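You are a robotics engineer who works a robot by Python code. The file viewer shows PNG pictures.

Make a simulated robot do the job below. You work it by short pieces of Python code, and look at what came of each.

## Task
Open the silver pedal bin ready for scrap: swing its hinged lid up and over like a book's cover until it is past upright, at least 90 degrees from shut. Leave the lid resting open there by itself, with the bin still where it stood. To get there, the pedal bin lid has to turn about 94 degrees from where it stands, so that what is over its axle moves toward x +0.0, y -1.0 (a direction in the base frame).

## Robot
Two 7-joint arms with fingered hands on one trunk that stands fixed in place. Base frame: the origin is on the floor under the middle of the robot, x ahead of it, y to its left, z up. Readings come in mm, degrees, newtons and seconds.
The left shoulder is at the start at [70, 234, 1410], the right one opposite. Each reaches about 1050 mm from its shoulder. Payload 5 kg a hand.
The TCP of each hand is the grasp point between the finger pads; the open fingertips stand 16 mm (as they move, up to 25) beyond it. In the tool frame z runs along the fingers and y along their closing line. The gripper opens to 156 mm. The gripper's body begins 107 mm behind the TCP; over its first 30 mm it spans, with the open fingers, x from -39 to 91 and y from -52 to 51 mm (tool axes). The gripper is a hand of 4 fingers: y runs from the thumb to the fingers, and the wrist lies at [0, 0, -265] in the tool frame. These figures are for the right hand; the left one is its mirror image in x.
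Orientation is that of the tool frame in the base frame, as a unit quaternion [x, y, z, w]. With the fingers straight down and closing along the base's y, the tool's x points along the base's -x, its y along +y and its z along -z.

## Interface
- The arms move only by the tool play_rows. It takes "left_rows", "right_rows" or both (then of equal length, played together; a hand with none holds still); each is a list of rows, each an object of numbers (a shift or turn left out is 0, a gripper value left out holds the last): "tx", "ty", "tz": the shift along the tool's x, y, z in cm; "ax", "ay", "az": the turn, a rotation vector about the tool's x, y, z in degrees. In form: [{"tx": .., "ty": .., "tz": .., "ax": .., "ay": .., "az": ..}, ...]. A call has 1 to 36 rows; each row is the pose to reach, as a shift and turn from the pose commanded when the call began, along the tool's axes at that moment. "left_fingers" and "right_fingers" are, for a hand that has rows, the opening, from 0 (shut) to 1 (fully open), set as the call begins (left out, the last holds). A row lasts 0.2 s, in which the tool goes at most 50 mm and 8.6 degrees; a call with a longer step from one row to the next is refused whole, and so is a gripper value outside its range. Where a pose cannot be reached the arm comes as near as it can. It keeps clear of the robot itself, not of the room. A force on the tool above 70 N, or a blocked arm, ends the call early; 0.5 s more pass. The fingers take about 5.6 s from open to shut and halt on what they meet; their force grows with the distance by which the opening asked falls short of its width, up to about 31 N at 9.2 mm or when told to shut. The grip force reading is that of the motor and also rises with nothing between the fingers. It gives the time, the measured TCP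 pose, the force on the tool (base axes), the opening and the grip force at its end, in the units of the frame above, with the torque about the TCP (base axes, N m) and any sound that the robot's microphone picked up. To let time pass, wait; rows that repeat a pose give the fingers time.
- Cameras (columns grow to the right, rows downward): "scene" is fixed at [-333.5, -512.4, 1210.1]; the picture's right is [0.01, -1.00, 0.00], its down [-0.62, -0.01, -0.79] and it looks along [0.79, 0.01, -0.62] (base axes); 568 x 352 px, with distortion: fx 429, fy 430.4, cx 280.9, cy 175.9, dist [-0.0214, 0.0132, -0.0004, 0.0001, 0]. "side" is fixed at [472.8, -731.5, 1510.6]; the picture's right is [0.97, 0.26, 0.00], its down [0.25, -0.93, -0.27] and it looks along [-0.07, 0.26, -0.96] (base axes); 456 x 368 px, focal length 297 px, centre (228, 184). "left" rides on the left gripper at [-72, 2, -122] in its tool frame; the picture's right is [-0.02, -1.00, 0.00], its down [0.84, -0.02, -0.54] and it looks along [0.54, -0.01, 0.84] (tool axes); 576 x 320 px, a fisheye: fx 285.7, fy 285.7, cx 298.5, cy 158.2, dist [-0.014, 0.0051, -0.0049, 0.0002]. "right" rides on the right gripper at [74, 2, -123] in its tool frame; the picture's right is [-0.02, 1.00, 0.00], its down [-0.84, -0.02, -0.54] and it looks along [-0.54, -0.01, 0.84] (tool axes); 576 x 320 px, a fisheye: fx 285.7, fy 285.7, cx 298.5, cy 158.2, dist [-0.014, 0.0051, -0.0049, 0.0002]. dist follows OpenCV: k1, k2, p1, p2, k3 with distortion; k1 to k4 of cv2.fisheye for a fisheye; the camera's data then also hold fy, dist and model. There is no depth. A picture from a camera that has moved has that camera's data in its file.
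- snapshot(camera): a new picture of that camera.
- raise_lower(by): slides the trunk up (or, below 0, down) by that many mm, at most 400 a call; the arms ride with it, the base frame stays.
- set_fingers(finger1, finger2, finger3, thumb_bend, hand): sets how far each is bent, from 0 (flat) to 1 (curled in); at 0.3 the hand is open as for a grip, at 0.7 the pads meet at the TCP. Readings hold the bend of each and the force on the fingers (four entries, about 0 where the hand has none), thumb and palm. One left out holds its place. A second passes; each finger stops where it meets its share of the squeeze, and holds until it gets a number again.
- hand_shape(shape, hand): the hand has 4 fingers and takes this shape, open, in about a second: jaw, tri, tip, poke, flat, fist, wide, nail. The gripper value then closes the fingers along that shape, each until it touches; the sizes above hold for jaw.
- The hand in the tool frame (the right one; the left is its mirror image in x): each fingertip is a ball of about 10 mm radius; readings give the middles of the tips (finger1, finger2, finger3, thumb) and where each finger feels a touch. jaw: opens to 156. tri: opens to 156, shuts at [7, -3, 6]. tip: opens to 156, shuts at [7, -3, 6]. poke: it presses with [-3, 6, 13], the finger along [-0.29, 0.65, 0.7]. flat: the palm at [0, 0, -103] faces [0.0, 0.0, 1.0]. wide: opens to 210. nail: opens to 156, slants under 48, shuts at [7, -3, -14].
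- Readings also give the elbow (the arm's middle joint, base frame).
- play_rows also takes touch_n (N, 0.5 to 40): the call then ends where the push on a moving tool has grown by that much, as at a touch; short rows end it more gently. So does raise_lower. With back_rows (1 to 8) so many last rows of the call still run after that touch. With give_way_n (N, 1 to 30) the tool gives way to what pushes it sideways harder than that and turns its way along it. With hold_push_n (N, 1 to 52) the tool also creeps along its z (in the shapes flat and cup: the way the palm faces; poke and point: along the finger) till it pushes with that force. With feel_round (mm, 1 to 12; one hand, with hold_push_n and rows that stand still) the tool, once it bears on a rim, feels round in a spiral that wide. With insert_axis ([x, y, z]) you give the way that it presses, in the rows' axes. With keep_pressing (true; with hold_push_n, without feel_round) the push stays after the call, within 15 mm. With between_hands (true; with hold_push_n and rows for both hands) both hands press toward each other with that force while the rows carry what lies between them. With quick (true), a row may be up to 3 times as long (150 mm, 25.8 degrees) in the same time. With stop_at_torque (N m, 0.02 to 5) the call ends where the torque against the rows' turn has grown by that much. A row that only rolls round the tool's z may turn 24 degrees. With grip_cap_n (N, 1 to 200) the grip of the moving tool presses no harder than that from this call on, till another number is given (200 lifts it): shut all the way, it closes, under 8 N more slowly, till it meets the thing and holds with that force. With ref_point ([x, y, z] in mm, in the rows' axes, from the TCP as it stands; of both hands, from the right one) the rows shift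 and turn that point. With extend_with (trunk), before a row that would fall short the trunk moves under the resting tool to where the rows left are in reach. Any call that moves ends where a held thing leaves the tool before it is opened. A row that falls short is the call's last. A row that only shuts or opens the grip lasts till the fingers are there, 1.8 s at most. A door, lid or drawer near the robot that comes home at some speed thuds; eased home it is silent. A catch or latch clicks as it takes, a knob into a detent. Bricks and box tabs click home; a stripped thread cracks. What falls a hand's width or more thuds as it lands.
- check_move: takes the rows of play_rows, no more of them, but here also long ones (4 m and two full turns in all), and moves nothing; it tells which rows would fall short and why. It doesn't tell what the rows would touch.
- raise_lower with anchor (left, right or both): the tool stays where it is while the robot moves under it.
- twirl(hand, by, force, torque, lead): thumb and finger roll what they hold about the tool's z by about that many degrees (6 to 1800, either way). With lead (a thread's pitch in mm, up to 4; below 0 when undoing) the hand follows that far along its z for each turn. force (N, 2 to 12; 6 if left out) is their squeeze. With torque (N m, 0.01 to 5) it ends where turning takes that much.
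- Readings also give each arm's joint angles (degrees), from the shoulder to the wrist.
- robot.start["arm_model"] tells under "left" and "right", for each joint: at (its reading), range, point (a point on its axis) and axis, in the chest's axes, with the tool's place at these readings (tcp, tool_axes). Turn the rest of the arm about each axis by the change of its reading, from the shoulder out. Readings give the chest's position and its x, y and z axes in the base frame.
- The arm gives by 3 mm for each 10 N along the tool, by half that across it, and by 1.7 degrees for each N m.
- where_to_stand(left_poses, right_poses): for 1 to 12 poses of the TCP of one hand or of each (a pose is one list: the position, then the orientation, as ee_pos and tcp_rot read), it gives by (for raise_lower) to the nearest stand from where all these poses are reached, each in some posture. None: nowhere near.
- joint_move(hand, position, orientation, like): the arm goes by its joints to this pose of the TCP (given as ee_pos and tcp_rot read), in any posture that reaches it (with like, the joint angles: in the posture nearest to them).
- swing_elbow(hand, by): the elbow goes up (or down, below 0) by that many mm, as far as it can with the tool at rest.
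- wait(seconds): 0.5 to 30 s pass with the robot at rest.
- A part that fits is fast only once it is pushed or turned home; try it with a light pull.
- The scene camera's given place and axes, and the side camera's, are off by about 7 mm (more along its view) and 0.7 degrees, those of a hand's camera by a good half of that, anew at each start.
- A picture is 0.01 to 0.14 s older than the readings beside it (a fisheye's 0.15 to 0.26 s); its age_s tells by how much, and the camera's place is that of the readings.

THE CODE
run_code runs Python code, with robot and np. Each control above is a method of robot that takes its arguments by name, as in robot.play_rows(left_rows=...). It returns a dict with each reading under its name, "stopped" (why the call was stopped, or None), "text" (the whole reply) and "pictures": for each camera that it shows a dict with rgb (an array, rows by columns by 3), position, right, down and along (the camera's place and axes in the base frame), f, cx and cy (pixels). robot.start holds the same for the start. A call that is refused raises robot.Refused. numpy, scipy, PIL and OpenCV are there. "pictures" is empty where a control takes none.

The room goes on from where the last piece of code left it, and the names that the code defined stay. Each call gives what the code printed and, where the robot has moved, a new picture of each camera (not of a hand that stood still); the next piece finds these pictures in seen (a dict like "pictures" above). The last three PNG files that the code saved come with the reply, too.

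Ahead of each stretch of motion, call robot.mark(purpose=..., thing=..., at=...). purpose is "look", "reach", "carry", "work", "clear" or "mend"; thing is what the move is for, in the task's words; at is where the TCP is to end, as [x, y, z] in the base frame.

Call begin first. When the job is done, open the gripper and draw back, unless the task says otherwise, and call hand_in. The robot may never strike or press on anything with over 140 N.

Request:
begin()

```text
The code runs in /workdir/runs/start0.
time_s: 0.0
left_ee_pos: [535.0, -11.6, 753.9]
left_tcp_rot: [0.0, 1.0, 0.0, 0.001]
left_ft_force: [-0.1, 0.5, -0.7]
left_wrist_torque: [0.02, 0.02, 0.02]
left_width: 155.9
left_finger_force: 0.0
left_shape: jaw
left_bend: [0.3, 0.3, 0.3, 0.3]
left_finger forces: [0.0, 0.0, 0.0, 0.0, 0.0, 0.0]
left_fingertips: [[-22.1, 88.5, 5.4], [22.0, 87.9, 5.7], [21.9, -88.5, 6.1], [-21.1, -87.7, 5.6]]
left_joint angles: [9.0, -6.6, -34.5, 76.2, -0.3, -87.3, 125.0]
left_elbow: [151.6, 178.3, 1073.2]
right_ee_pos: [513.6, -542.0, 779.7]
right_tcp_rot: [0.0, 1.0, -0.001, 0.0]
right_ft_force: [0.3, 0.4, 0.1]
right_wrist_torque: [0.01, 0.01, -0.02]
right_width: 156.0
right_finger_force: 0.1
right_shape: jaw
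right_bend: [0.3, 0.3, 0.3, 0.3]
right_finger forces: [0.0, 0.0, 0.0, 0.0, 0.0, 0.1]
right_fingertips: [[21.5, 87.0, 6.1], [-21.8, 88.0, 6.6], [-21.4, -86.8, 5.8], [21.7, -86.2, 6.7]]
right_joint angles: [2.6, 55.0, -23.0, 85.5, 54.5, -71.2, -80.4]
right_elbow: [112.4, -512.9, 1200.0]
trunk travel left (down, up): [-795.0, 145.0]
chest position: [-0.2, 0.1, 1408.9]
chest axes: [[1.0, 0.0, -0.0001], [0.0, 1.0, 0.0002], [0.0001, -0.0002, 1.0]]
at 0 s; pictures: scene, right, left, side
```

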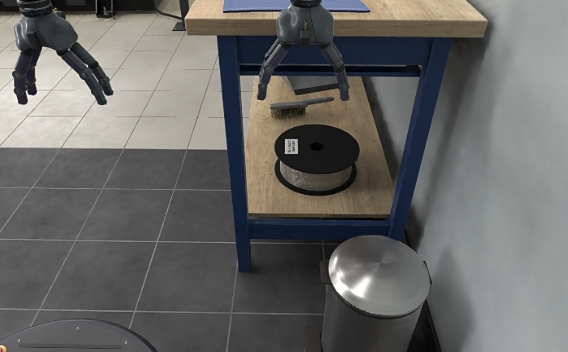

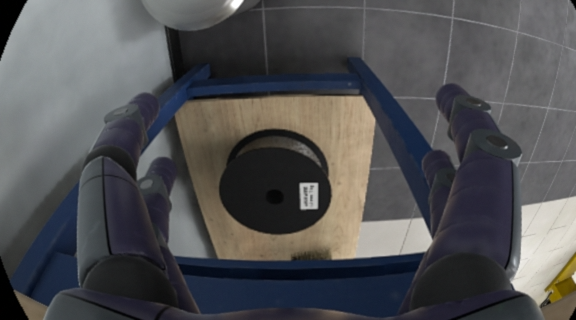

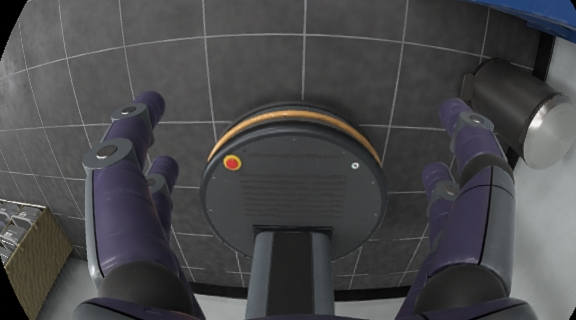

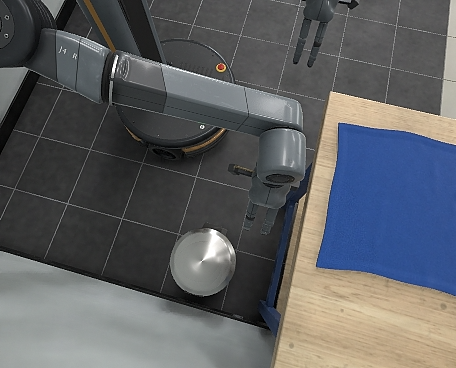

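```python
from PIL import Image
import cv2, json
P=robot.start['pictures']
for k,v in P.items():
    print(k,{a:(b if a!='rgb' else b.shape) for a,b in v.items()})
def crop(p,box,s,name):
    im=Image.fromarray(p['rgb']).crop(box); im=im.resize((im.width*s,im.height*s),Image.BICUBIC); im.save(name)
crop(P['scene'],(290,215,460,352),6,'a.png')
crop(P['side'],(150,205,260,315),8,'b.png')
crop(P['left'],(440,40,576,190),6,'c.png')
print(robot.start['arm_model'])
```

```text
scene {'position': array([-333.5, -512.4, 1210.1]), 'right': array([ 0.0131, -0.9999,  0.    ]), 'down': array([-0.6192, -0.0081, -0.7852]), 'along': array([ 0.7852,  0.0103, -0.6192]), 'f': 429.0, 'cx': 280.9, 'cy': 175.9, 'fy': 430.4, 'dist': array([-0.0214,  0.0132, -0.0004,  0.0001,  0.    ]), 'model': 'radial', 'age_s': 0.088, 'rgb': (352, 568, 3)}
right {'position': array([ 439.4, -539.4,  903.9]), 'right': array([ 2.380e-02,  9.997e-01, -4.000e-04]), 'down': array([ 0.839 , -0.0198,  0.5438]), 'along': array([ 0.5436, -0.0133, -0.8392]), 'f': 285.7, 'cx': 298.5, 'cy': 158.2, 'fy': 285.7, 'dist': array([-0.014 ,  0.0051, -0.0049,  0.0002]), 'model': 'fisheye', 'age_s': 0.189, 'rgb': (320, 576, 3)}
left {'position': array([607.5, -11. , 877.1]), 'right': array([ 2.510e-02, -9.997e-01, -8.000e-04]), 'down': array([-0.8393, -0.0214,  0.5432]), 'along': array([-0.5431, -0.0129, -0.8396]), 'f': 285.7, 'cx': 298.5, 'cy': 158.2, 'fy': 285.7, 'dist': array([-0.014 ,  0.0051, -0.0049,  0.0002]), 'model': 'fisheye', 'age_s': 0.2, 'rgb': (320, 576, 3)}
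side {'position': array([ 472.8, -731.5, 1510.6]), 'right': array([0.9658, 0.2594, 0.    ]), 'down': array([ 0.2495, -0.9287, -0.2743]), 'along': array([-0.0712,  0.2649, -0.9616]), 'f': 296.8, 'cx': 228.0, 'cy': 184.0, 'age_s': 0.067, 'rgb': (368, 456, 3)}
{'left': {'at': [9.02, -6.64, -34.46, 76.17, -0.31, -87.35, 125.03], 'range': [[-66.0, 170.0], [-23.0, 147.0], [-147.0, 147.0], [2.0, 144.0], [-164.0, 164.0], [-115.0, 115.0], [-172.0, 172.0]], 'point': [[69.8, 157.3, 0.1], [69.8, 233.9, 0.0], [86.3, 221.7, -103.4], [151.0, 174.8, -338.3], [260.3, 98.0, -377.3], [534.3, -11.2, -390.6], [534.3, -11.2, -445.6]], 'axis': [[0.0, -1.0, 0.0002], [0.9876, 0.0, 0.157], [-0.1559, 0.1158, 0.981], [-0.5737, -0.819, 0.0055], [-0.818, 0.5733, 0.0461], [-0.5739, -0.8189, 0.0001], [-0.0001, 0.0002, 1.0]], 'slides': [False, False, False, False, False, False, False], 'tcp': [534.3, -11.3, -655.2], 'tool_axes': [[-1.0, 0.0, -0.0001], [0.0, 1.0, -0.0002], [0.0001, -0.0002, -1.0]]}, 'right': {'at': [2.62, 55.02, -23.01, 85.47, 54.54, -71.23, -80.4], 'range': [[-66.0, 170.0], [-23.0, 147.0], [-147.0, 147.0], [2.0, 144.0], [-164.0, 164.0], [-115.0, 115.0], [-172.0, 172.0]], 'point': [[69.8, -156.7, 0.1], [69.8, -233.3, 0.1], [72.6, -319.6, -60.2], [109.8, -513.9, -210.1], [234.4, -519.8, -271.7], [514.0, -541.1, -364.2], [514.0, -541.2, -419.2]], 'axis': [[0.0, -1.0, 0.0002], [-0.9989, 0.0, -0.0459], [0.0263, -0.8195, -0.5725], [0.3558, -0.5275, 0.7715], [0.9334, 0.1586, -0.322], [0.1677, -0.9858, 0.0006], [-0.0001, -0.0006, -1.0]], 'slides': [False, False, False, False, False, False, False], 'tcp': [514.0, -541.3, -628.8], 'tool_axes': [[-1.0, -0.0009, 0.0001], [-0.0009, 1.0, -0.0006], [-0.0001, -0.0006, -1.0]]}}
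at 0 s; pictures: a.png, b.png, c.png
```

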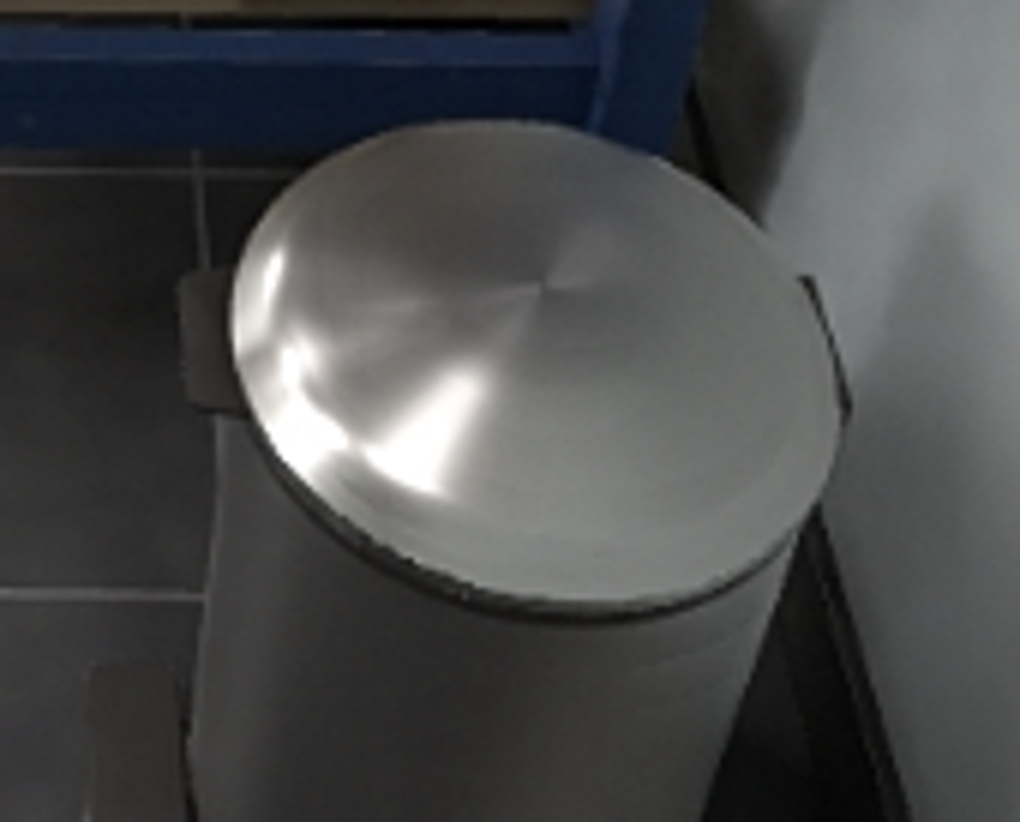

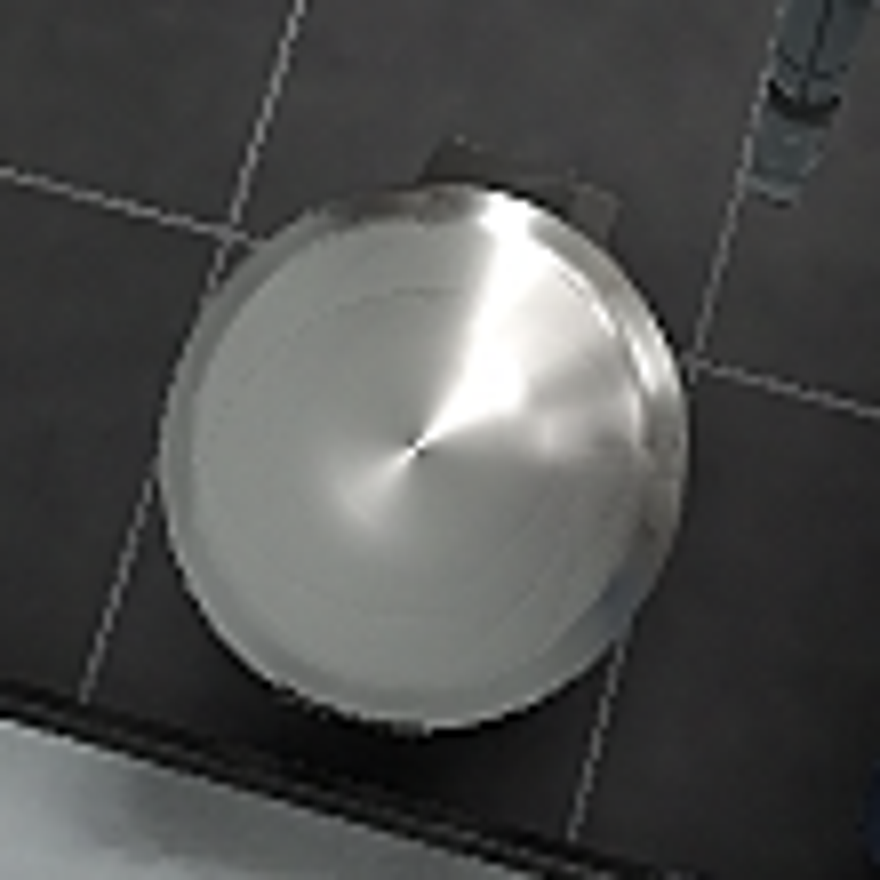

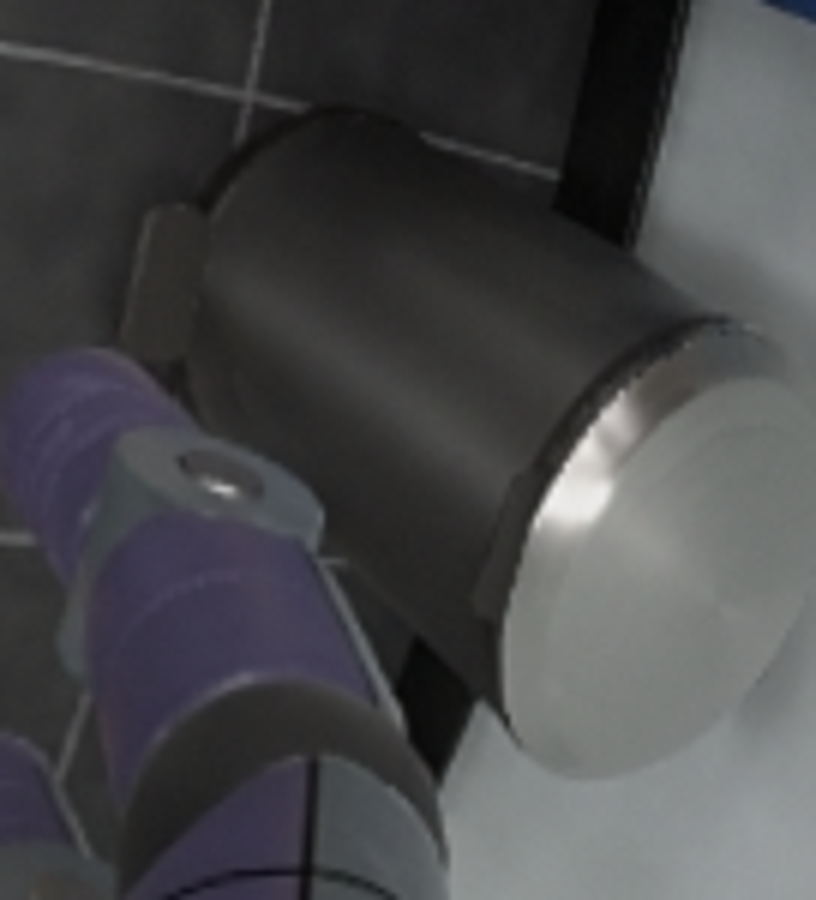

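```python
from scipy.spatial.transform import Rotation as Rot
from scipy.optimize import least_squares
def K(p): return np.array([[p['f'],0,p['cx']],[0,p.get('fy',p['f']),p['cy']],[0,0,1.]])
def ray(p,uv):
    uv=np.array(uv,float).reshape(1,1,2)
    m=p.get('model')
    if m=='fisheye': n=cv2.fisheye.undistortPoints(uv,K(p),np.array(p['dist']))[0,0]
    elif m=='radial': n=cv2.undistortPoints(uv,K(p),np.array(p['dist']))[0,0]
    else: n=np.array([(uv[0,0,0]-p['cx'])/p['f'],(uv[0,0,1]-p['cy'])/p['f']])
    d=n[0]*p['right']+n[1]*p['down']+p['along']
    return np.array(p['position'],float),d/np.linalg.norm(d)
def proj(p,X):
    X=np.atleast_2d(np.array(X,float))-p['position']
    C=np.stack([X@p['right'],X@p['down'],X@p['along']],1)
    m=p.get('model')
    if m=='fisheye':
        r=np.hypot(C[:,0],C[:,1]); th=np.arctan2(r,C[:,2]); k=p['dist']
        td=th*(1+k[0]*th**2+k[1]*th**4+k[2]*th**6+k[3]*th**8)
        return np.stack([p['cx']+p['f']*td*C[:,0]/r,p['cy']+p['fy']*td*C[:,1]/r],1)
    d=np.array(p['dist']) if m=='radial' else np.zeros(5)
    return cv2.projectPoints(C,np.zeros(3),np.zeros(3),K(p),d)[0][:,0]
def tri(obs):
    A=np.zeros((3,3));b=np.zeros(3);rs=[]
    for p,uv in obs:
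        o,d=ray(p,uv);M=np.eye(3)-np.outer(d,d);A+=M;b+=M@o;rs.append((o,M))
    X=np.linalg.solve(A,b)
    return X,[round(float(np.linalg.norm(M@(X-o))),1) for o,M in rs]
def atz(p,uv,z):
    o,d=ray(p,uv);return o+d*(z-o[2])/d[2]
sc=lambda x,y:(290+x/6-.5,215+y/6-.5)
sd=lambda x,y:(150+x/8-.5,205+y/8-.5)
lf=lambda x,y:(440+x/6-.5,40+y/6-.5)
np.set_printoptions(precision=1,suppress=True)
print('apex',tri([(P['scene'],sc(543,288)),(P['side'],sd(415,450))]))
print('apex',tri([(P['scene'],sc(543,288)),(P['side'],sd(415,450)),(P['left'],lf(695,585))]))
print('tab +x',tri([(P['scene'],sc(180,275)),(P['side'],sd(620,195))]),tri([(P['scene'],sc(180,275)),(P['side'],sd(620,195)),(P['left'],lf(515,475))]))
print('tab -x',tri([(P['scene'],sc(187,408)),(P['side'],sd(448,140))]),tri([(P['scene'],sc(187,408)),(P['left'],lf(472,610))]))
print(tri([(P['scene'],sc(180,275)),(P['left'],lf(515,475))]))
for z in (380,400,420):
    print(z,[atz(P['scene'],sc(*q),z) for q in [(180,275),(187,408),(812,277),(850,412)]])
print([atz(P['side'],sd(*q),20) for q in [(448,140),(620,195)]])
def crop2(p,box,s,name,g=0.5):
    a=(255*(p['rgb']/255.)**g).astype(np.uint8)
    im=Image.fromarray(a).crop(box); im=im.resize((im.width*s,im.height*s),Image.BICUBIC); im.save(name)
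def avg(cam,n=8):
    L=[robot.snapshot(camera=cam)['pictures'][cam] for i in range(n)]
    p=dict(L[0]);p['rgb']=np.mean([l['rgb'] for l in L],0);return p
A={c:avg(c) for c in ('scene','side','left','right')}
crop2(A['side'],(180,210,240,250),16,'a.png')
crop2(A['scene'],(305,245,365,305),14,'b.png')
crop2(A['left'],(505,90,576,175),11,'c.png')
```

```text
apex (array([ 368.8, -738.6,  389.8]), [9.1, 9.1])
apex (array([ 371.6, -738.4,  379.1]), [11.7, 8.5, 4.7])
tab +x (array([ 427.1, -595.6,  329.1]), [9.9, 9.9]) (array([ 414.5, -595.8,  350.3]), [10.2, 17.4, 10.9])
tab -x (array([ 339.4, -593.1,  348.3]), [9.2, 9.2]) (array([ 335.6, -602.3,  350.4]), [0.9, 0.9])
(array([ 403.5, -601.6,  350.6]), [1.7, 1.7])
380 [array([ 380. , -599.7,  380. ]), array([ 311.8, -598.6,  380. ]), array([ 381.8, -863.8,  380. ]), array([ 312.6, -861.7,  380. ])]
400 [array([ 362.8, -597.6,  400. ]), array([ 296.2, -596.5,  400. ]), array([ 364.5, -855.3,  400. ]), array([ 297. , -853.3,  400. ])]
420 [array([ 345.6, -595.5,  420. ]), array([ 280.7, -594.5,  420. ]), array([ 347.3, -846.8,  420. ]), array([ 281.5, -844.9,  420. ])]
[array([ 304.6, -542.6,   20. ]), array([ 418.2, -547.8,   20. ])]
at 0 s; pictures: a.png, b.png, c.png
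```

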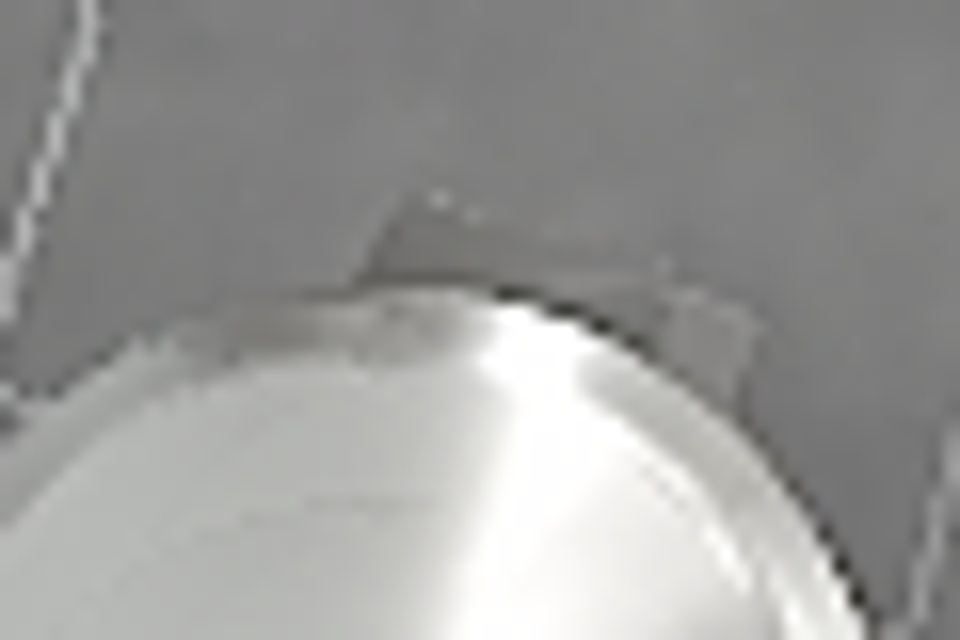

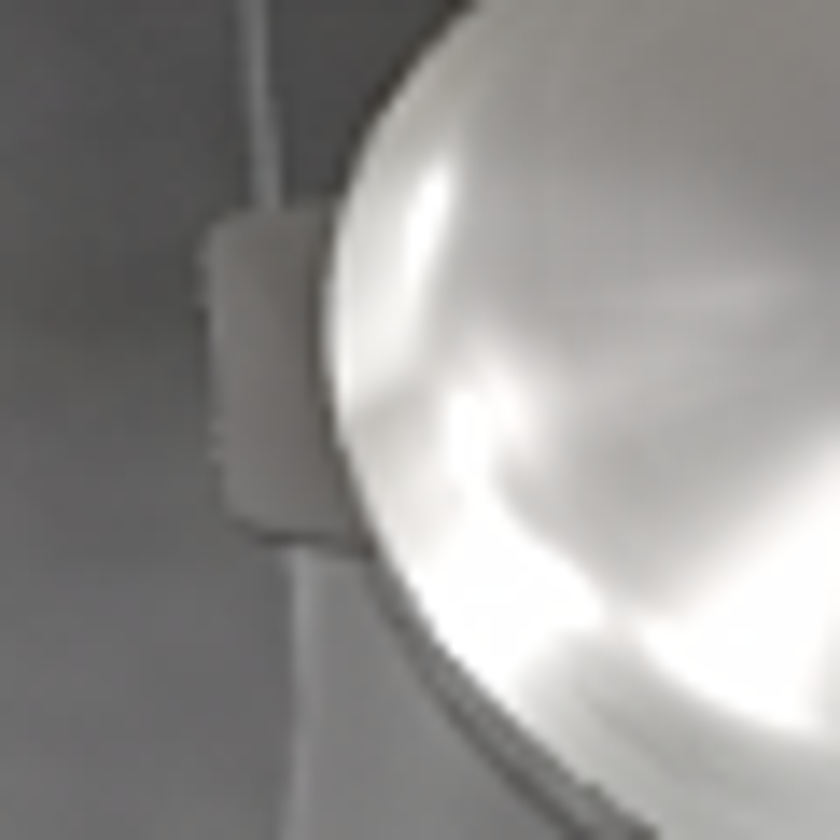

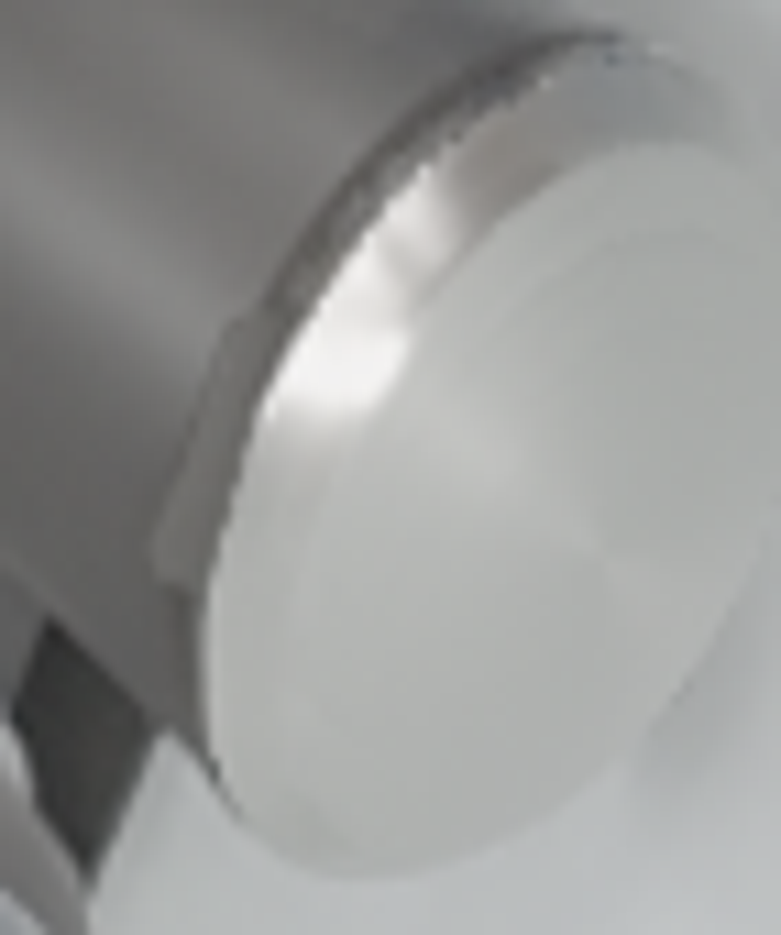

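```python
def ortho(p,z,x0,x1,y0,y1,s):
    xs=np.arange(x1,x0,-s);ys=np.arange(y1,y0,-s)
    X,Y=np.meshgrid(xs,ys,indexing='ij')
    pts=np.stack([X.ravel(),Y.ravel(),np.full(X.size,z)],1)
    uv=proj(p,pts).astype(np.float32)
    uv[((pts-p['position'])@p['along'])<0]=-10
    uv=uv.reshape(X.shape+(2,))
    return cv2.remap(p['rgb'].astype(np.float32),uv[...,0],uv[...,1],cv2.INTER_CUBIC).clip(0,255)
O=[ortho(A[c],0,-300,1100,-1100,500,2) for c in ('scene','side','left','right')]
im=np.vstack([np.hstack(O[:2]),np.hstack(O[2:])])
Image.fromarray((255*(im/255)**.6).astype(np.uint8)).save('a.png')
```

```text
at 0 s; pictures: a.png
```

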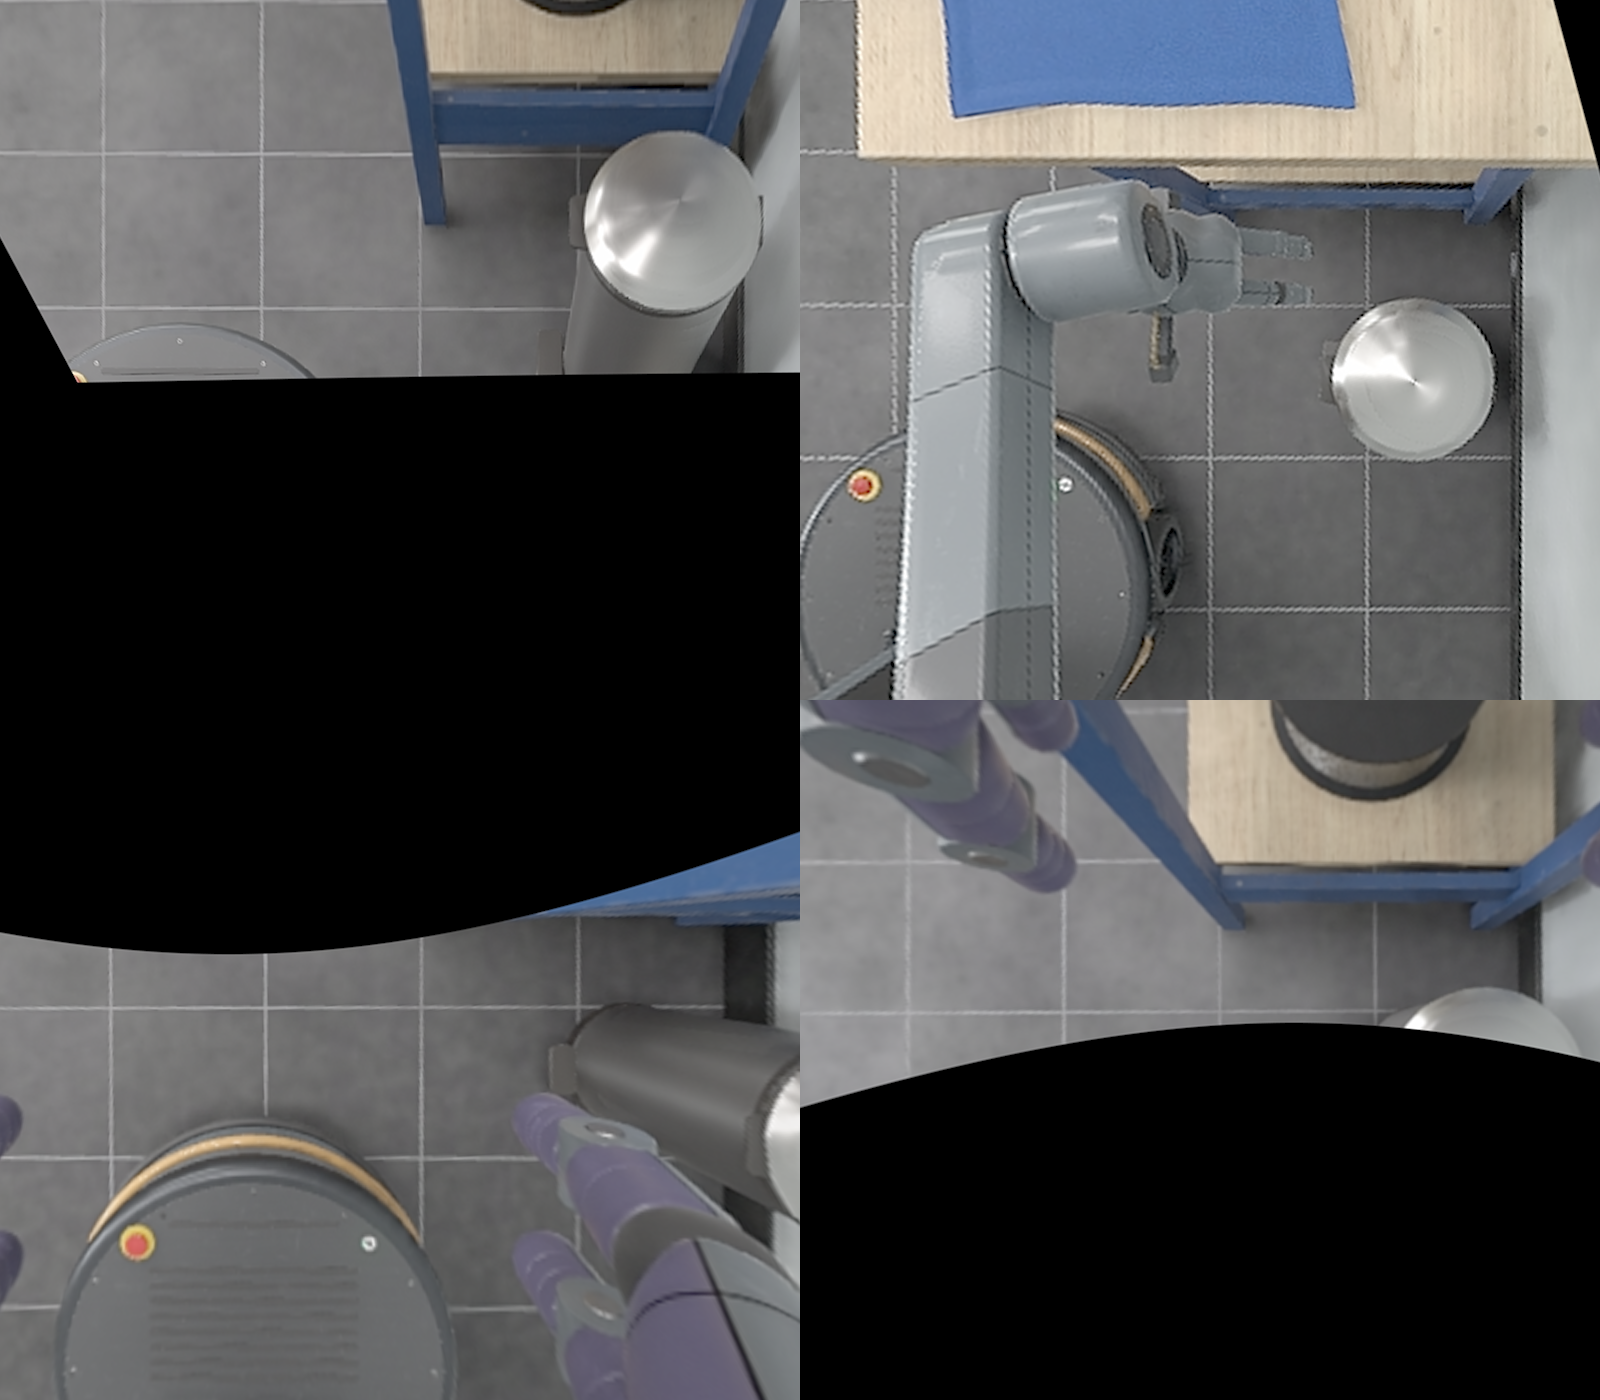

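```python
# grid crossings in the ortho pictures (col,row) -> index (i along x, j along y)
G={'scene':{(2,1):(104,153),(2,0):(261,154),(1,1):(105,307),(1,0):(262,308),(1,-1):(421,308),(2,-2):(579,155)},
'side':{(1,1):(94,305),(1,-2):(568,303),(0,-1):(410,457),(0,-2):(567,457),(-1,-1):(411,609),(-1,-2):(567,609)},
'left':{(1,1):(110,308),(1,0):(266,308),(1,-1):(422,308),(1,-2):(578,307),(0,1):(110,457),(0,-1):(421,458)},
'right':{(1,1):(109,312),(1,0):(264,312),(1,-1):(420,312),(1,-2):(576,313),(2,1):(107,161)}}
cams=['scene','side','left','right']
obs=[]
for c,o in zip(cams,O):
    g=o.mean(2)
    for ij,(u,v) in G[c].items():
        w=g[v-12:v+13,u-12:u+13]
        def pk(a):
            a=a[7:18];a=np.clip(a-np.median(a),0,None)**2;return (a*np.arange(-5,6)).sum()/a.sum()
        du=pk(np.median(w,0));dv=pk(np.median(w,1))
        if abs(du)>1.6:du=0
        if abs(dv)>1.6:dv=0
        X=[1100-2*(v+dv),500-2*(u+du),0]
        obs.append((c,ij,proj(A[c],X)[0]))
crop2(A['scene'],(240,40,370,120),8,'a.png',.7)
crop2(A['side'],(225,180,295,250),12,'b.png',.7)
im=Image.new('RGB',(1500,720))
im.paste(Image.fromarray(A['scene']['rgb'].astype(np.uint8)).crop((0,40,130,120)).resize((910,560),Image.BICUBIC),(0,0))
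im.paste(Image.fromarray((255*(A['side']['rgb']/255)**.6).astype(np.uint8)).crop((280,15,329,75)).resize((588,720),Image.BICUBIC),(912,0));im.save('c.png')
S=robot.start
def tips(r,h): return np.array(r[h+'_ee_pos'])+Rot.from_quat(r[h+'_tcp_rot']).apply(np.array(r[h+'_fingertips']))
print((proj(A['scene'],tips(S,'right'))+.5-[240,40])*8)
print((proj(A['side'],tips(S,'right'))+.5-[225,180])*12)
print((proj(A['scene'],tips(S,'left'))+.5-[0,40])*7)
print((proj(A['side'],tips(S,'left'))+.5-[280,15])*12+[912,0])
print(proj(A['right'],tips(S,'right')),proj(A['left'],tips(S,'left')))
```

```text
[[157.5 459.3]
 [162.2 386.7]
 [792.  387.6]
 [804.4 464.7]]
[[ 454.2 -173. ]
 [ 648.  -127.8]
 [ 464.5  649.3]
 [ 261.2  592.4]]
[[230.8 368.8]
 [168.7 434.3]
 [713.6 437.6]
 [755.2 372.8]]
[[1396.    63.1]
 [1230.8   31.1]
 [1098.1  578. ]
 [1267.3  611.6]]
[[455.8 106.1]
 [440.5 170.6]
 [158.3 176.5]
 [140.4 112.5]] [[133.8 103.8]
 [152.1 170.3]
 [439.1 175.8]
 [458.1 112.5]]
at 0 s; pictures: a.png, b.png, c.png
```

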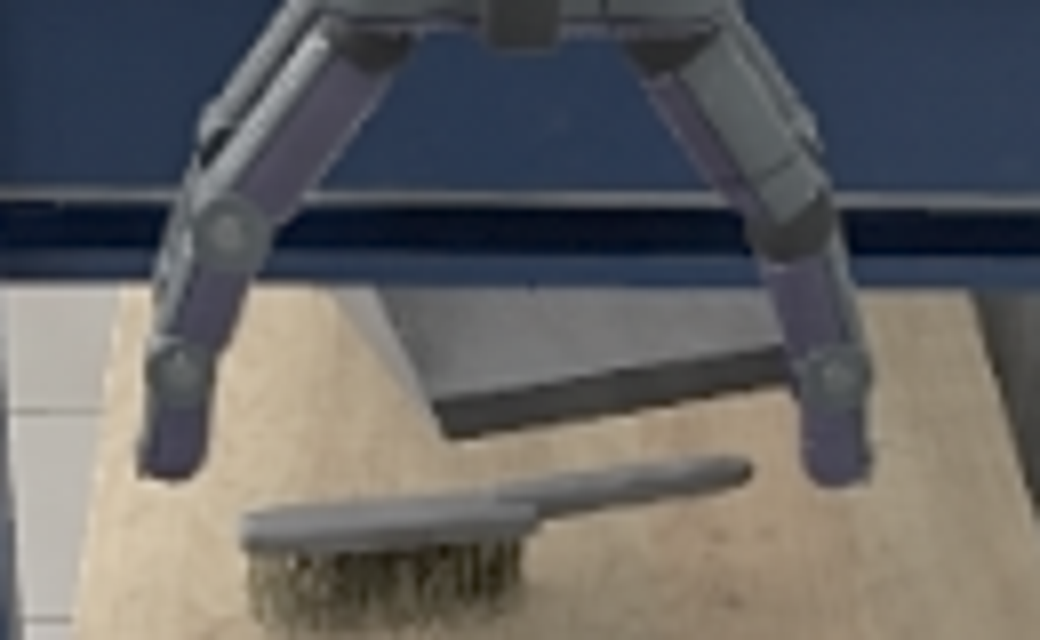

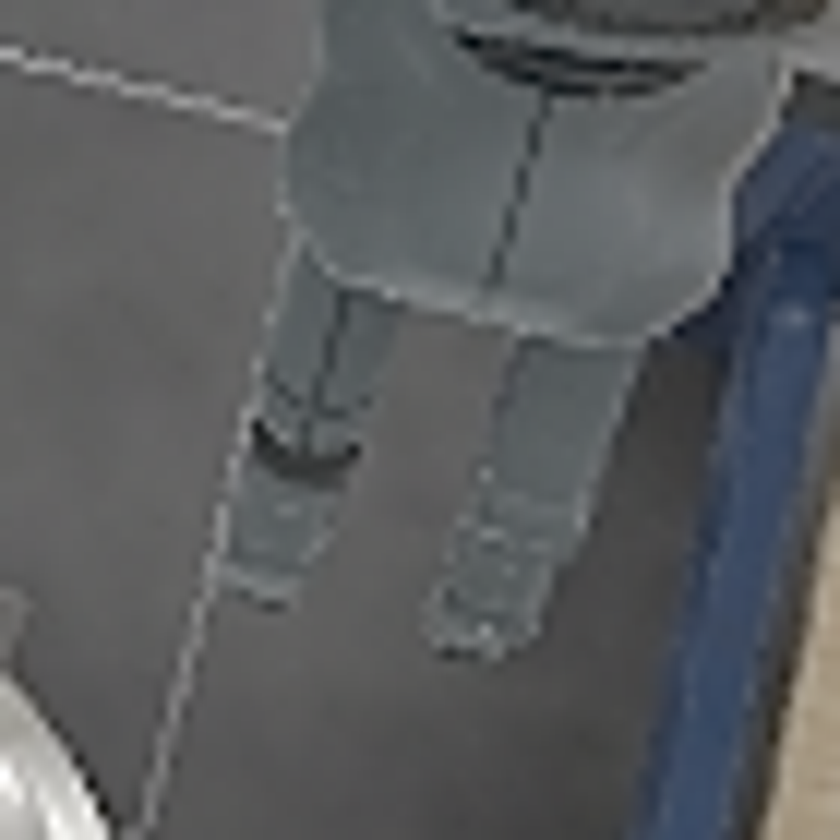

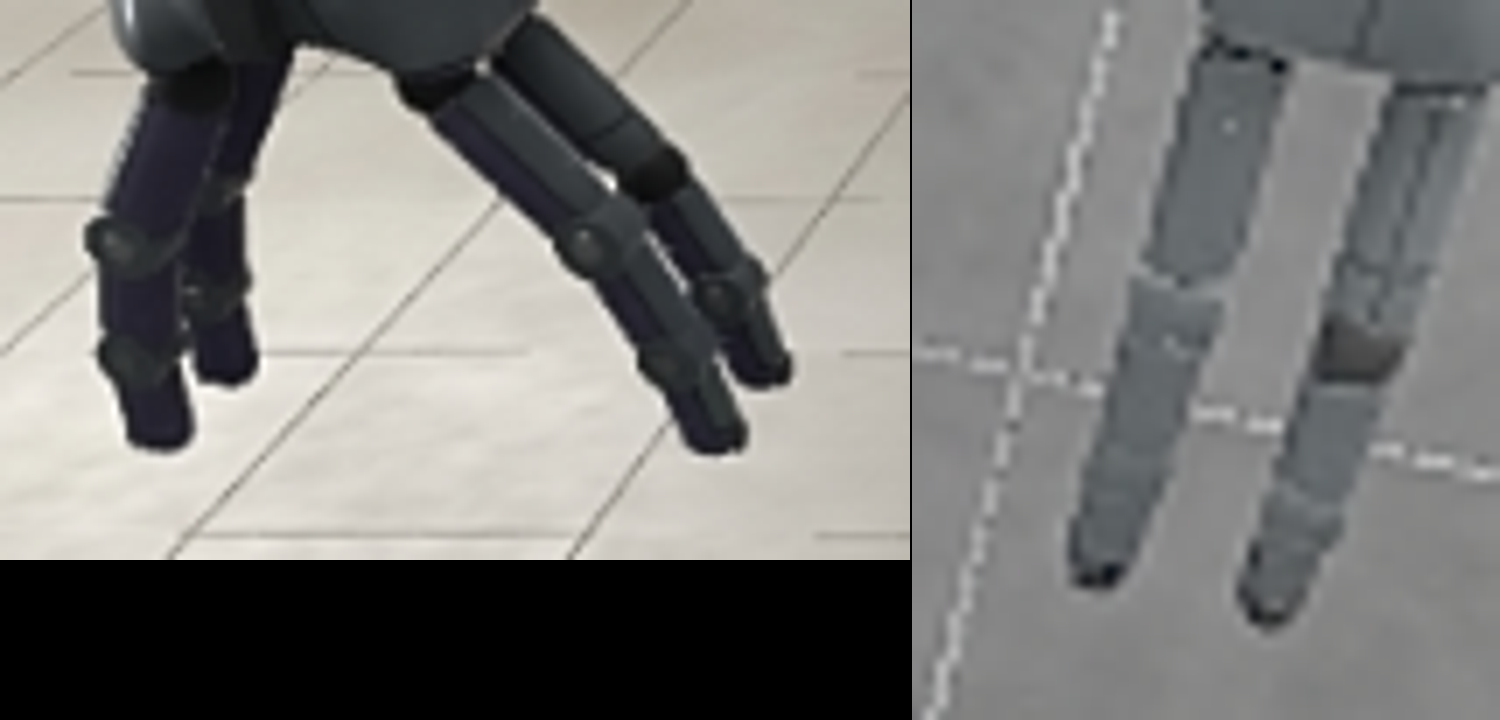

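```python
def adj(p,q):
    r=Rot.from_rotvec(np.radians(q[3:]));o=dict(p)
    o['position']=p['position']+q[:3]
    for k in('right','down','along'):o[k]=r.apply(np.array(p[k]))
    return o
tr,tl=tips(S,'right'),tips(S,'left')
kn=[('scene',tr[0],np.array([172,450])/8+[240,40]-.5),('scene',tr[3],np.array([836,456])/8+[240,40]-.5)]
kn+=[('scene',tl[i],np.array(q)/7+[0,40]-.5) for i,q in enumerate([(226,357),(161,421),(716,425),(761,360)])]
kn+=[('side',tl[2+i],(np.array(q)-[912,0])/12+[280,15]-.5) for i,q in enumerate([(1100,563),(1270,600)])]
ties=[[('scene',sc(543,288)),('side',sd(415,450)),('left',(505+615/11-.5,90+562/11-.5))]]
def res(x):
    C={c:adj(A[c],x[6*i:6*i+6]) for i,c in enumerate(cams)}
    r=[]
    for i,c in enumerate(cams):
        s=1 if i<2 else .6
        r+=list(x[6*i:6*i+3]/(5*s))+list(x[6*i+3:6*i+6]/(.5*s))
    x0,y0,dx,dy,a=x[24:29]
    for c,(i,j),uv in obs:
        X=Rot.from_euler('z',a,degrees=True).apply([x0+i*dx,y0+j*dy,0])
        r+=list((proj(C[c],X)[0]-uv)/.3)
    for c,X,uv in kn: r+=list((proj(C[c],X)[0]-uv)/.8)
    for k,t in enumerate(ties):
        for c,uv in t: r+=list((proj(C[c],x[29+3*k:32+3*k])[0]-uv)/(1.2 if c=='left' else .5))
    return np.array(r)
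x=np.r_[np.zeros(24),485,-28,300,312,0,370,-738,385]
o=least_squares(res,x);x=o.x
np.set_printoptions(precision=2)
print(x[:24].reshape(4,6),x[24:],o.cost,len(o.fun));print(o.fun[-22:])
Q={c:x[6*i:6*i+6] for i,c in enumerate(cams)}
C={c:adj(A[c],Q[c]) for c in cams}
# lid edge
E={'scene':[sc(*q) for q in [(231,320),(245,400),(300,480),(400,555),(500,590),(600,600),(700,585),(790,535),(838,430),(820,320),(765,230),(650,155),(480,120),(350,150),(270,215)]],
'side':[sd(*q) for q in [(160,460),(185,345),(260,250),(440,185),(560,222),(650,310),(688,430),(660,570),(560,690),(450,725),(300,695),(200,600)]],
'left':[(505+a/11-.5,90+b/11-.5) for a,b in [(550,78),(425,165),(330,295),(260,420),(215,560),(203,680),(240,815)]]}
def r2(x):
    return [np.linalg.norm(atz(C[c],uv,x[2])[:2]-x[:2])-x[3] for c in E for uv in E[c]]
o=least_squares(r2,[370,-740,360,120]);print(o.x,o.fun)
print(tri([(C['scene'],sc(187,408)),(C['left'],lf(472,610))]),tri([(C['scene'],sc(180,275)),(C['left'],lf(515,475))]))
for z in (345,355,365):
    print(z,[atz(C['scene'],sc(*q),z) for q in [(180,275),(187,408),(812,277),(850,412)]])
print('wall',[atz(C['side'],proj(A['side'],[x_,500-2*v,0])[0],z) for x_,v,z in[(300,712,0),(300,722,80)]])
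print('table corner',tri([(C['scene'],(185,20)),(C['side'],(331,92))]))
```

```text
[[11.42  4.   -4.29  0.02  0.28  0.11]
 [ 2.78  3.5   4.27 -0.64  0.36 -0.02]
 [ 1.6   2.29  6.01  0.45  0.2  -0.18]
 [ 2.13  0.88  2.35  0.16 -0.33 -0.01]] [ 178.81  -20.28  304.5   313.14   -0.03  366.76 -739.29  390.8 ] 29.590944197187227 92
[ 0.67 -0.38 -0.58 -0.39  0.31 -0.03  0.68  0.41 -0.03  0.36 -0.54  0.21
  1.23 -0.85  1.22 -1.3  -0.05 -0.12 -0.11  0.16 -0.42  0.04]
[ 368.02 -738.63  356.16  124.61] [-1.36 -0.33 -1.27 -1.23 -1.69 -1.26  0.54  2.52  0.55 -0.18  3.24  1.79
  0.53 -1.36 -2.58  0.6   1.34  0.17  0.9   0.08  0.63  0.35 -1.21  0.14
 -1.99 -2.67 -1.52 -0.97  1.14 -0.29  1.83  2.02  1.5   0.07]
(array([ 334.08, -595.13,  353.37]), [0.1, 0.1]) (array([ 401.66, -594.52,  353.  ]), [2.1, 2.1])
345 [array([ 410.54, -596.86,  345.  ]), array([ 340.41, -595.89,  345.  ]), array([ 412.85, -869.48,  345.  ]), array([ 341.71, -867.62,  345.  ])]
355 [array([ 402.03, -595.83,  355.  ]), array([ 332.71, -594.88,  355.  ]), array([ 404.31, -865.28,  355.  ]), array([ 333.99, -863.45,  355.  ])]
365 [array([ 393.52, -594.81,  365.  ]), array([ 325.02, -593.86,  365.  ]), array([ 395.77, -861.09,  365.  ]), array([ 326.28, -859.28,  365.  ])]
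wall [array([ 292.19, -938.47,    0.  ]), array([ 301.85, -946.43,   80.  ])]
table corner (array([ 602.38, -286.75,  895.08]), [1.6, 1.6])
at 0 s; pictures: none, as the robot has not moved
```

```python
def Rp(p):
    p=np.radians(p);z=np.array([0,-np.cos(p),-np.sin(p)]);x=np.array([-1.,0,0]);return Rot.from_matrix(np.stack([x,np.cross(z,x),z],1))
H=np.array([368,-862,350.])
def lidpt(th,u,n,x=0):
    t=np.radians(th);return H+np.array([x,u*np.cos(t)-n*np.sin(t),u*np.sin(t)+n*np.cos(t)])
poses=[list(lidpt(t,260,0))+list(Rp(15+.55*t).as_quat()) for t in (0,25,50,75,100)]+[[368,-535,370]+list(Rp(15).as_quat())]
print(robot.where_to_stand(right_poses=[[float(a) for a in p] for p in poses])['text'])
cur=[np.array(S['right_ee_pos']),Rot.from_quat(S['right_tcp_rot'])]
def mkrows(L):
    rows=[]
    for p,R in L:
        t=cur[1].inv().apply(p-cur[0])/10;a=np.degrees((cur[1].inv()*R).as_rotvec())
        rows.append(dict(zip(('tx','ty','tz','ax','ay','az'),map(float,np.r_[t,a]))))
    return rows
def line(p,R,n,ease=True):
    rv=(cur[1].inv()*R).as_rotvec();L=[]
    for i in range(1,n+1):
        s=i/n
        if ease:s=.5*s+.5*(3*s*s-2*s**3)
        L.append((cur[0]+s*(np.array(p)-cur[0]),cur[1]*Rot.from_rotvec(s*rv)))
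    return L
L=line([368,-535,772],Rp(15),12)
print(robot.check_move(right_rows=mkrows(L))['text'])
```

```text
by: -500.0
every row is in reach
right fingertips at the last pose, as now bent (base frame): [[346.0, -518.0, 687.0], [390.0, -518.0, 687.0], [391.0, -563.0, 855.0], [347.0, -563.0, 855.0]]
at 0 s; pictures: scene, side
```

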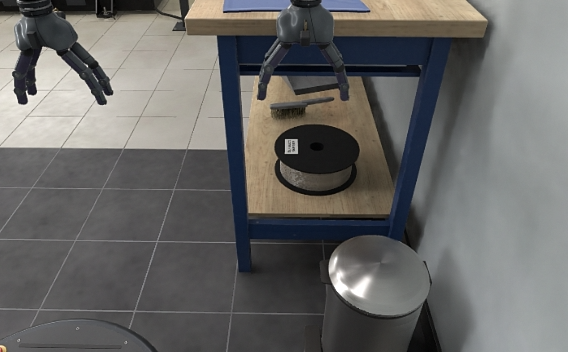

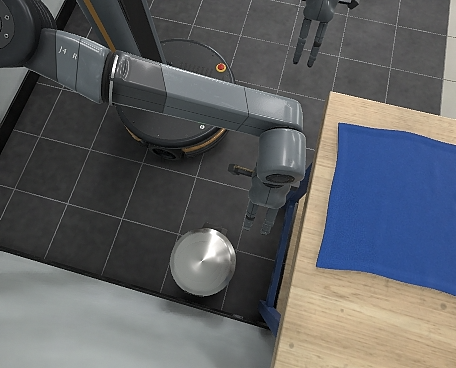

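```python
for d in (400,500):
    dz=np.array([0,0,d])
    L=line(np.array([368,-535,365])+dz,Rp(15),12)+[(lidpt(t,260,0)+dz,Rp(15+.55*t)) for t in range(0,101,10)]+[(lidpt(100,340,0)+dz,Rp(70)),(np.array([368,-700,720])+dz,Rp(70))]
    print(d,robot.check_move(right_rows=mkrows(L))['text'])
for p in poses: print(robot.where_to_stand(right_poses=[[float(a) for a in p]])['text'])
```

```text
400 every row is in reach
right fingertips at the last pose, as now bent (base frame): [[347.0, -620.0, 1085.0], [391.0, -620.0, 1085.0], [391.0, -784.0, 1145.0], [347.0, -784.0, 1145.0]]
500 every row is in reach
right fingertips at the last pose, as now bent (base frame): [[347.0, -621.0, 1185.0], [391.0, -621.0, 1185.0], [391.0, -784.0, 1245.0], [347.0, -784.0, 1245.0]]
by: -500.0
by: -300.0
by: -200.0
by: -300.0
by: -500.0
by: -500.0
at 0 s; pictures: scene, side
```

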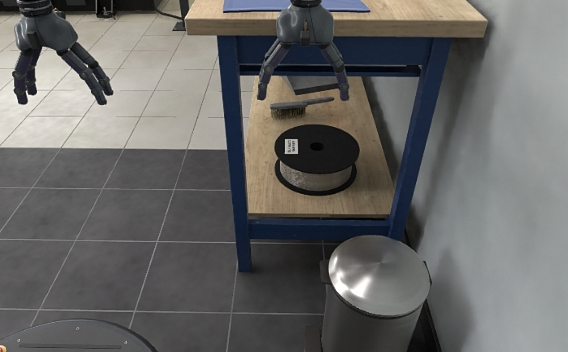

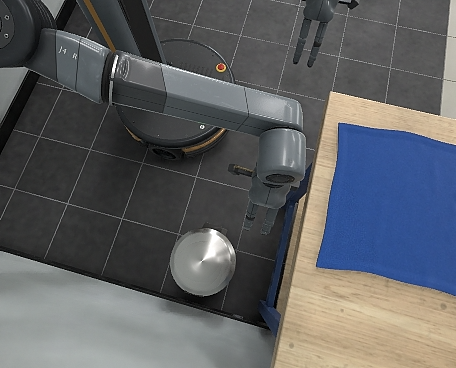

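```python
def go(L,**k):
    r=robot.play_rows(right_rows=mkrows(L),**k)
    if r['stopped'] is None: cur[0],cur[1]=np.array(L[-1][0]),L[-1][1]
    else: cur[0],cur[1]=np.array(r['right_ee_pos']),Rot.from_quat(r['right_tcp_rot'])
    show(r);return r
def show(r): print('\n'.join(l for l in r['text'].split('\n') if not l.startswith('left') or 'ee_pos' in l))
robot.mark(purpose='reach',thing='pedal bin lid',at=[368,-540,366])
r=go(line([368,-540,766],Rp(15),12),right_fingers=0.18)
if r['stopped'] is None:
    V1=robot.snapshot(camera='right')['pictures']['right']
    r=robot.raise_lower(by=-400);show(r);cur[0]=cur[0]-[0,0,400]
```

```text
time_s: 2.9
left_ee_pos: [535.1, -11.6, 753.6]
right_ee_pos: [368.8, -540.2, 767.0]
right_tcp_rot: [-0.001, 0.794, -0.608, -0.001]
right_ft_force: [0.0, 0.6, 0.1]
right_wrist_torque: [0.0, -0.02, 0.0]
right_width: 26.8
right_finger_force: 0.1
right_shape: jaw
right_bend: [0.64, 0.64, 0.64, 0.63]
right_finger forces: [0.1, 0.0, 0.0, 0.0, 0.0, 0.0]
right_fingertips: [[21.9, 21.9, 6.7], [-22.0, 21.7, 6.1], [-22.1, -21.8, 6.3], [22.0, -23.1, 5.3]]
right_joint angles: [0.3, 39.6, -56.2, 74.2, -19.3, -104.2, -33.8]
right_elbow: [90.7, -436.4, 1120.5]
right joints allow a turn about the tool's z of: [220.0, -160.0]
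trunk travel left (down, up): [-795.0, 145.0]
chest position: [-0.2, 0.2, 1409.0]
chest axes: [[1.0, 0.0, -0.0002], [0.0, 1.0, 0.0001], [0.0002, -0.0001, 1.0]]
time_s: 8.2
left_ee_pos: [533.0, -11.9, 353.7]
right_ee_pos: [368.5, -540.4, 367.2]
right_tcp_rot: [0.0, 0.794, -0.608, -0.002]
right_ft_force: [0.7, 0.3, -0.1]
right_wrist_torque: [-0.02, 0.01, 0.02]
right_width: 27.9
right_finger_force: 0.1
right_shape: jaw
right_bend: [0.63, 0.63, 0.63, 0.63]
right_finger forces: [0.0, 0.1, 0.0, 0.0, 0.1, 0.0]
right_fingertips: [[22.3, 23.3, 6.0], [-21.4, 22.9, 5.8], [-21.8, -23.4, 5.3], [21.5, -23.7, 5.4]]
right_joint angles: [0.2, 39.7, -56.1, 74.5, -19.3, -104.2, -33.9]
right_elbow: [88.3, -435.6, 723.0]
trunk travel left (down, up): [-395.0, 545.0]
chest position: [0.4, -0.0, 1009.1]
chest axes: [[1.0, 0.0, -0.0001], [0.0, 1.0, 0.0002], [0.0001, -0.0002, 1.0]]
at 8 s; pictures: scene, right, left, side
```

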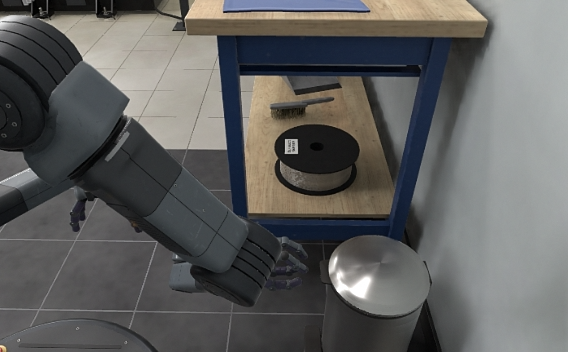

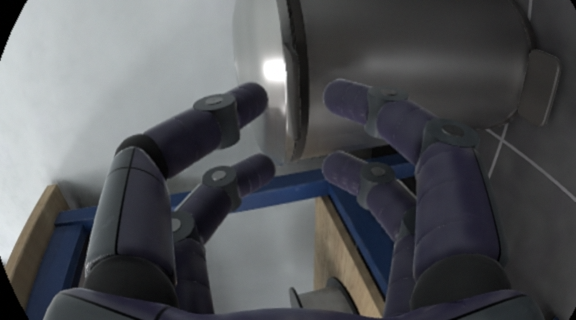

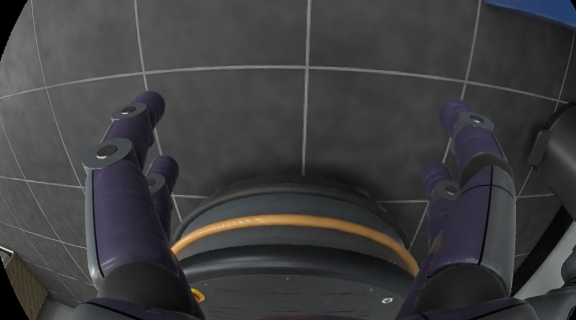

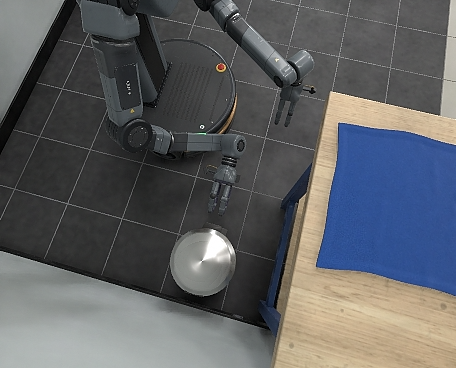

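```python
B={c:avg(c) for c in ('scene','right')}
def over(p,box,s,name,pts,g=.6):
    a=(255*(p['rgb']/255.)**g).astype(np.uint8)
    im=Image.fromarray(a).crop(box); im=np.array(im.resize((im.width*s,im.height*s),Image.BICUBIC))
    for uv in proj(p,pts):
        q=(uv+.5-box[:2])*s;cv2.circle(im,(int(q[0]),int(q[1])),4,(255,0,0),-1)
    Image.fromarray(im).save(name)
pts=[[334,-595,353],[402,-595,353]]+list(tips(r,'right'))+[[368+124.6*np.sin(a),-738.6+124.6*np.cos(a),356] for a in np.radians(np.arange(-60,91,15))]
over(B['right'],(220,0,380,200),6,'a.png',pts)
over(adj(B['scene'],Q['scene']),(260,225,360,305),10,'b.png',pts)
Image.fromarray(V1['rgb']).resize((1152,640),Image.BICUBIC).save('c.png')
```

```text
at 8 s; pictures: a.png, b.png, c.png
```

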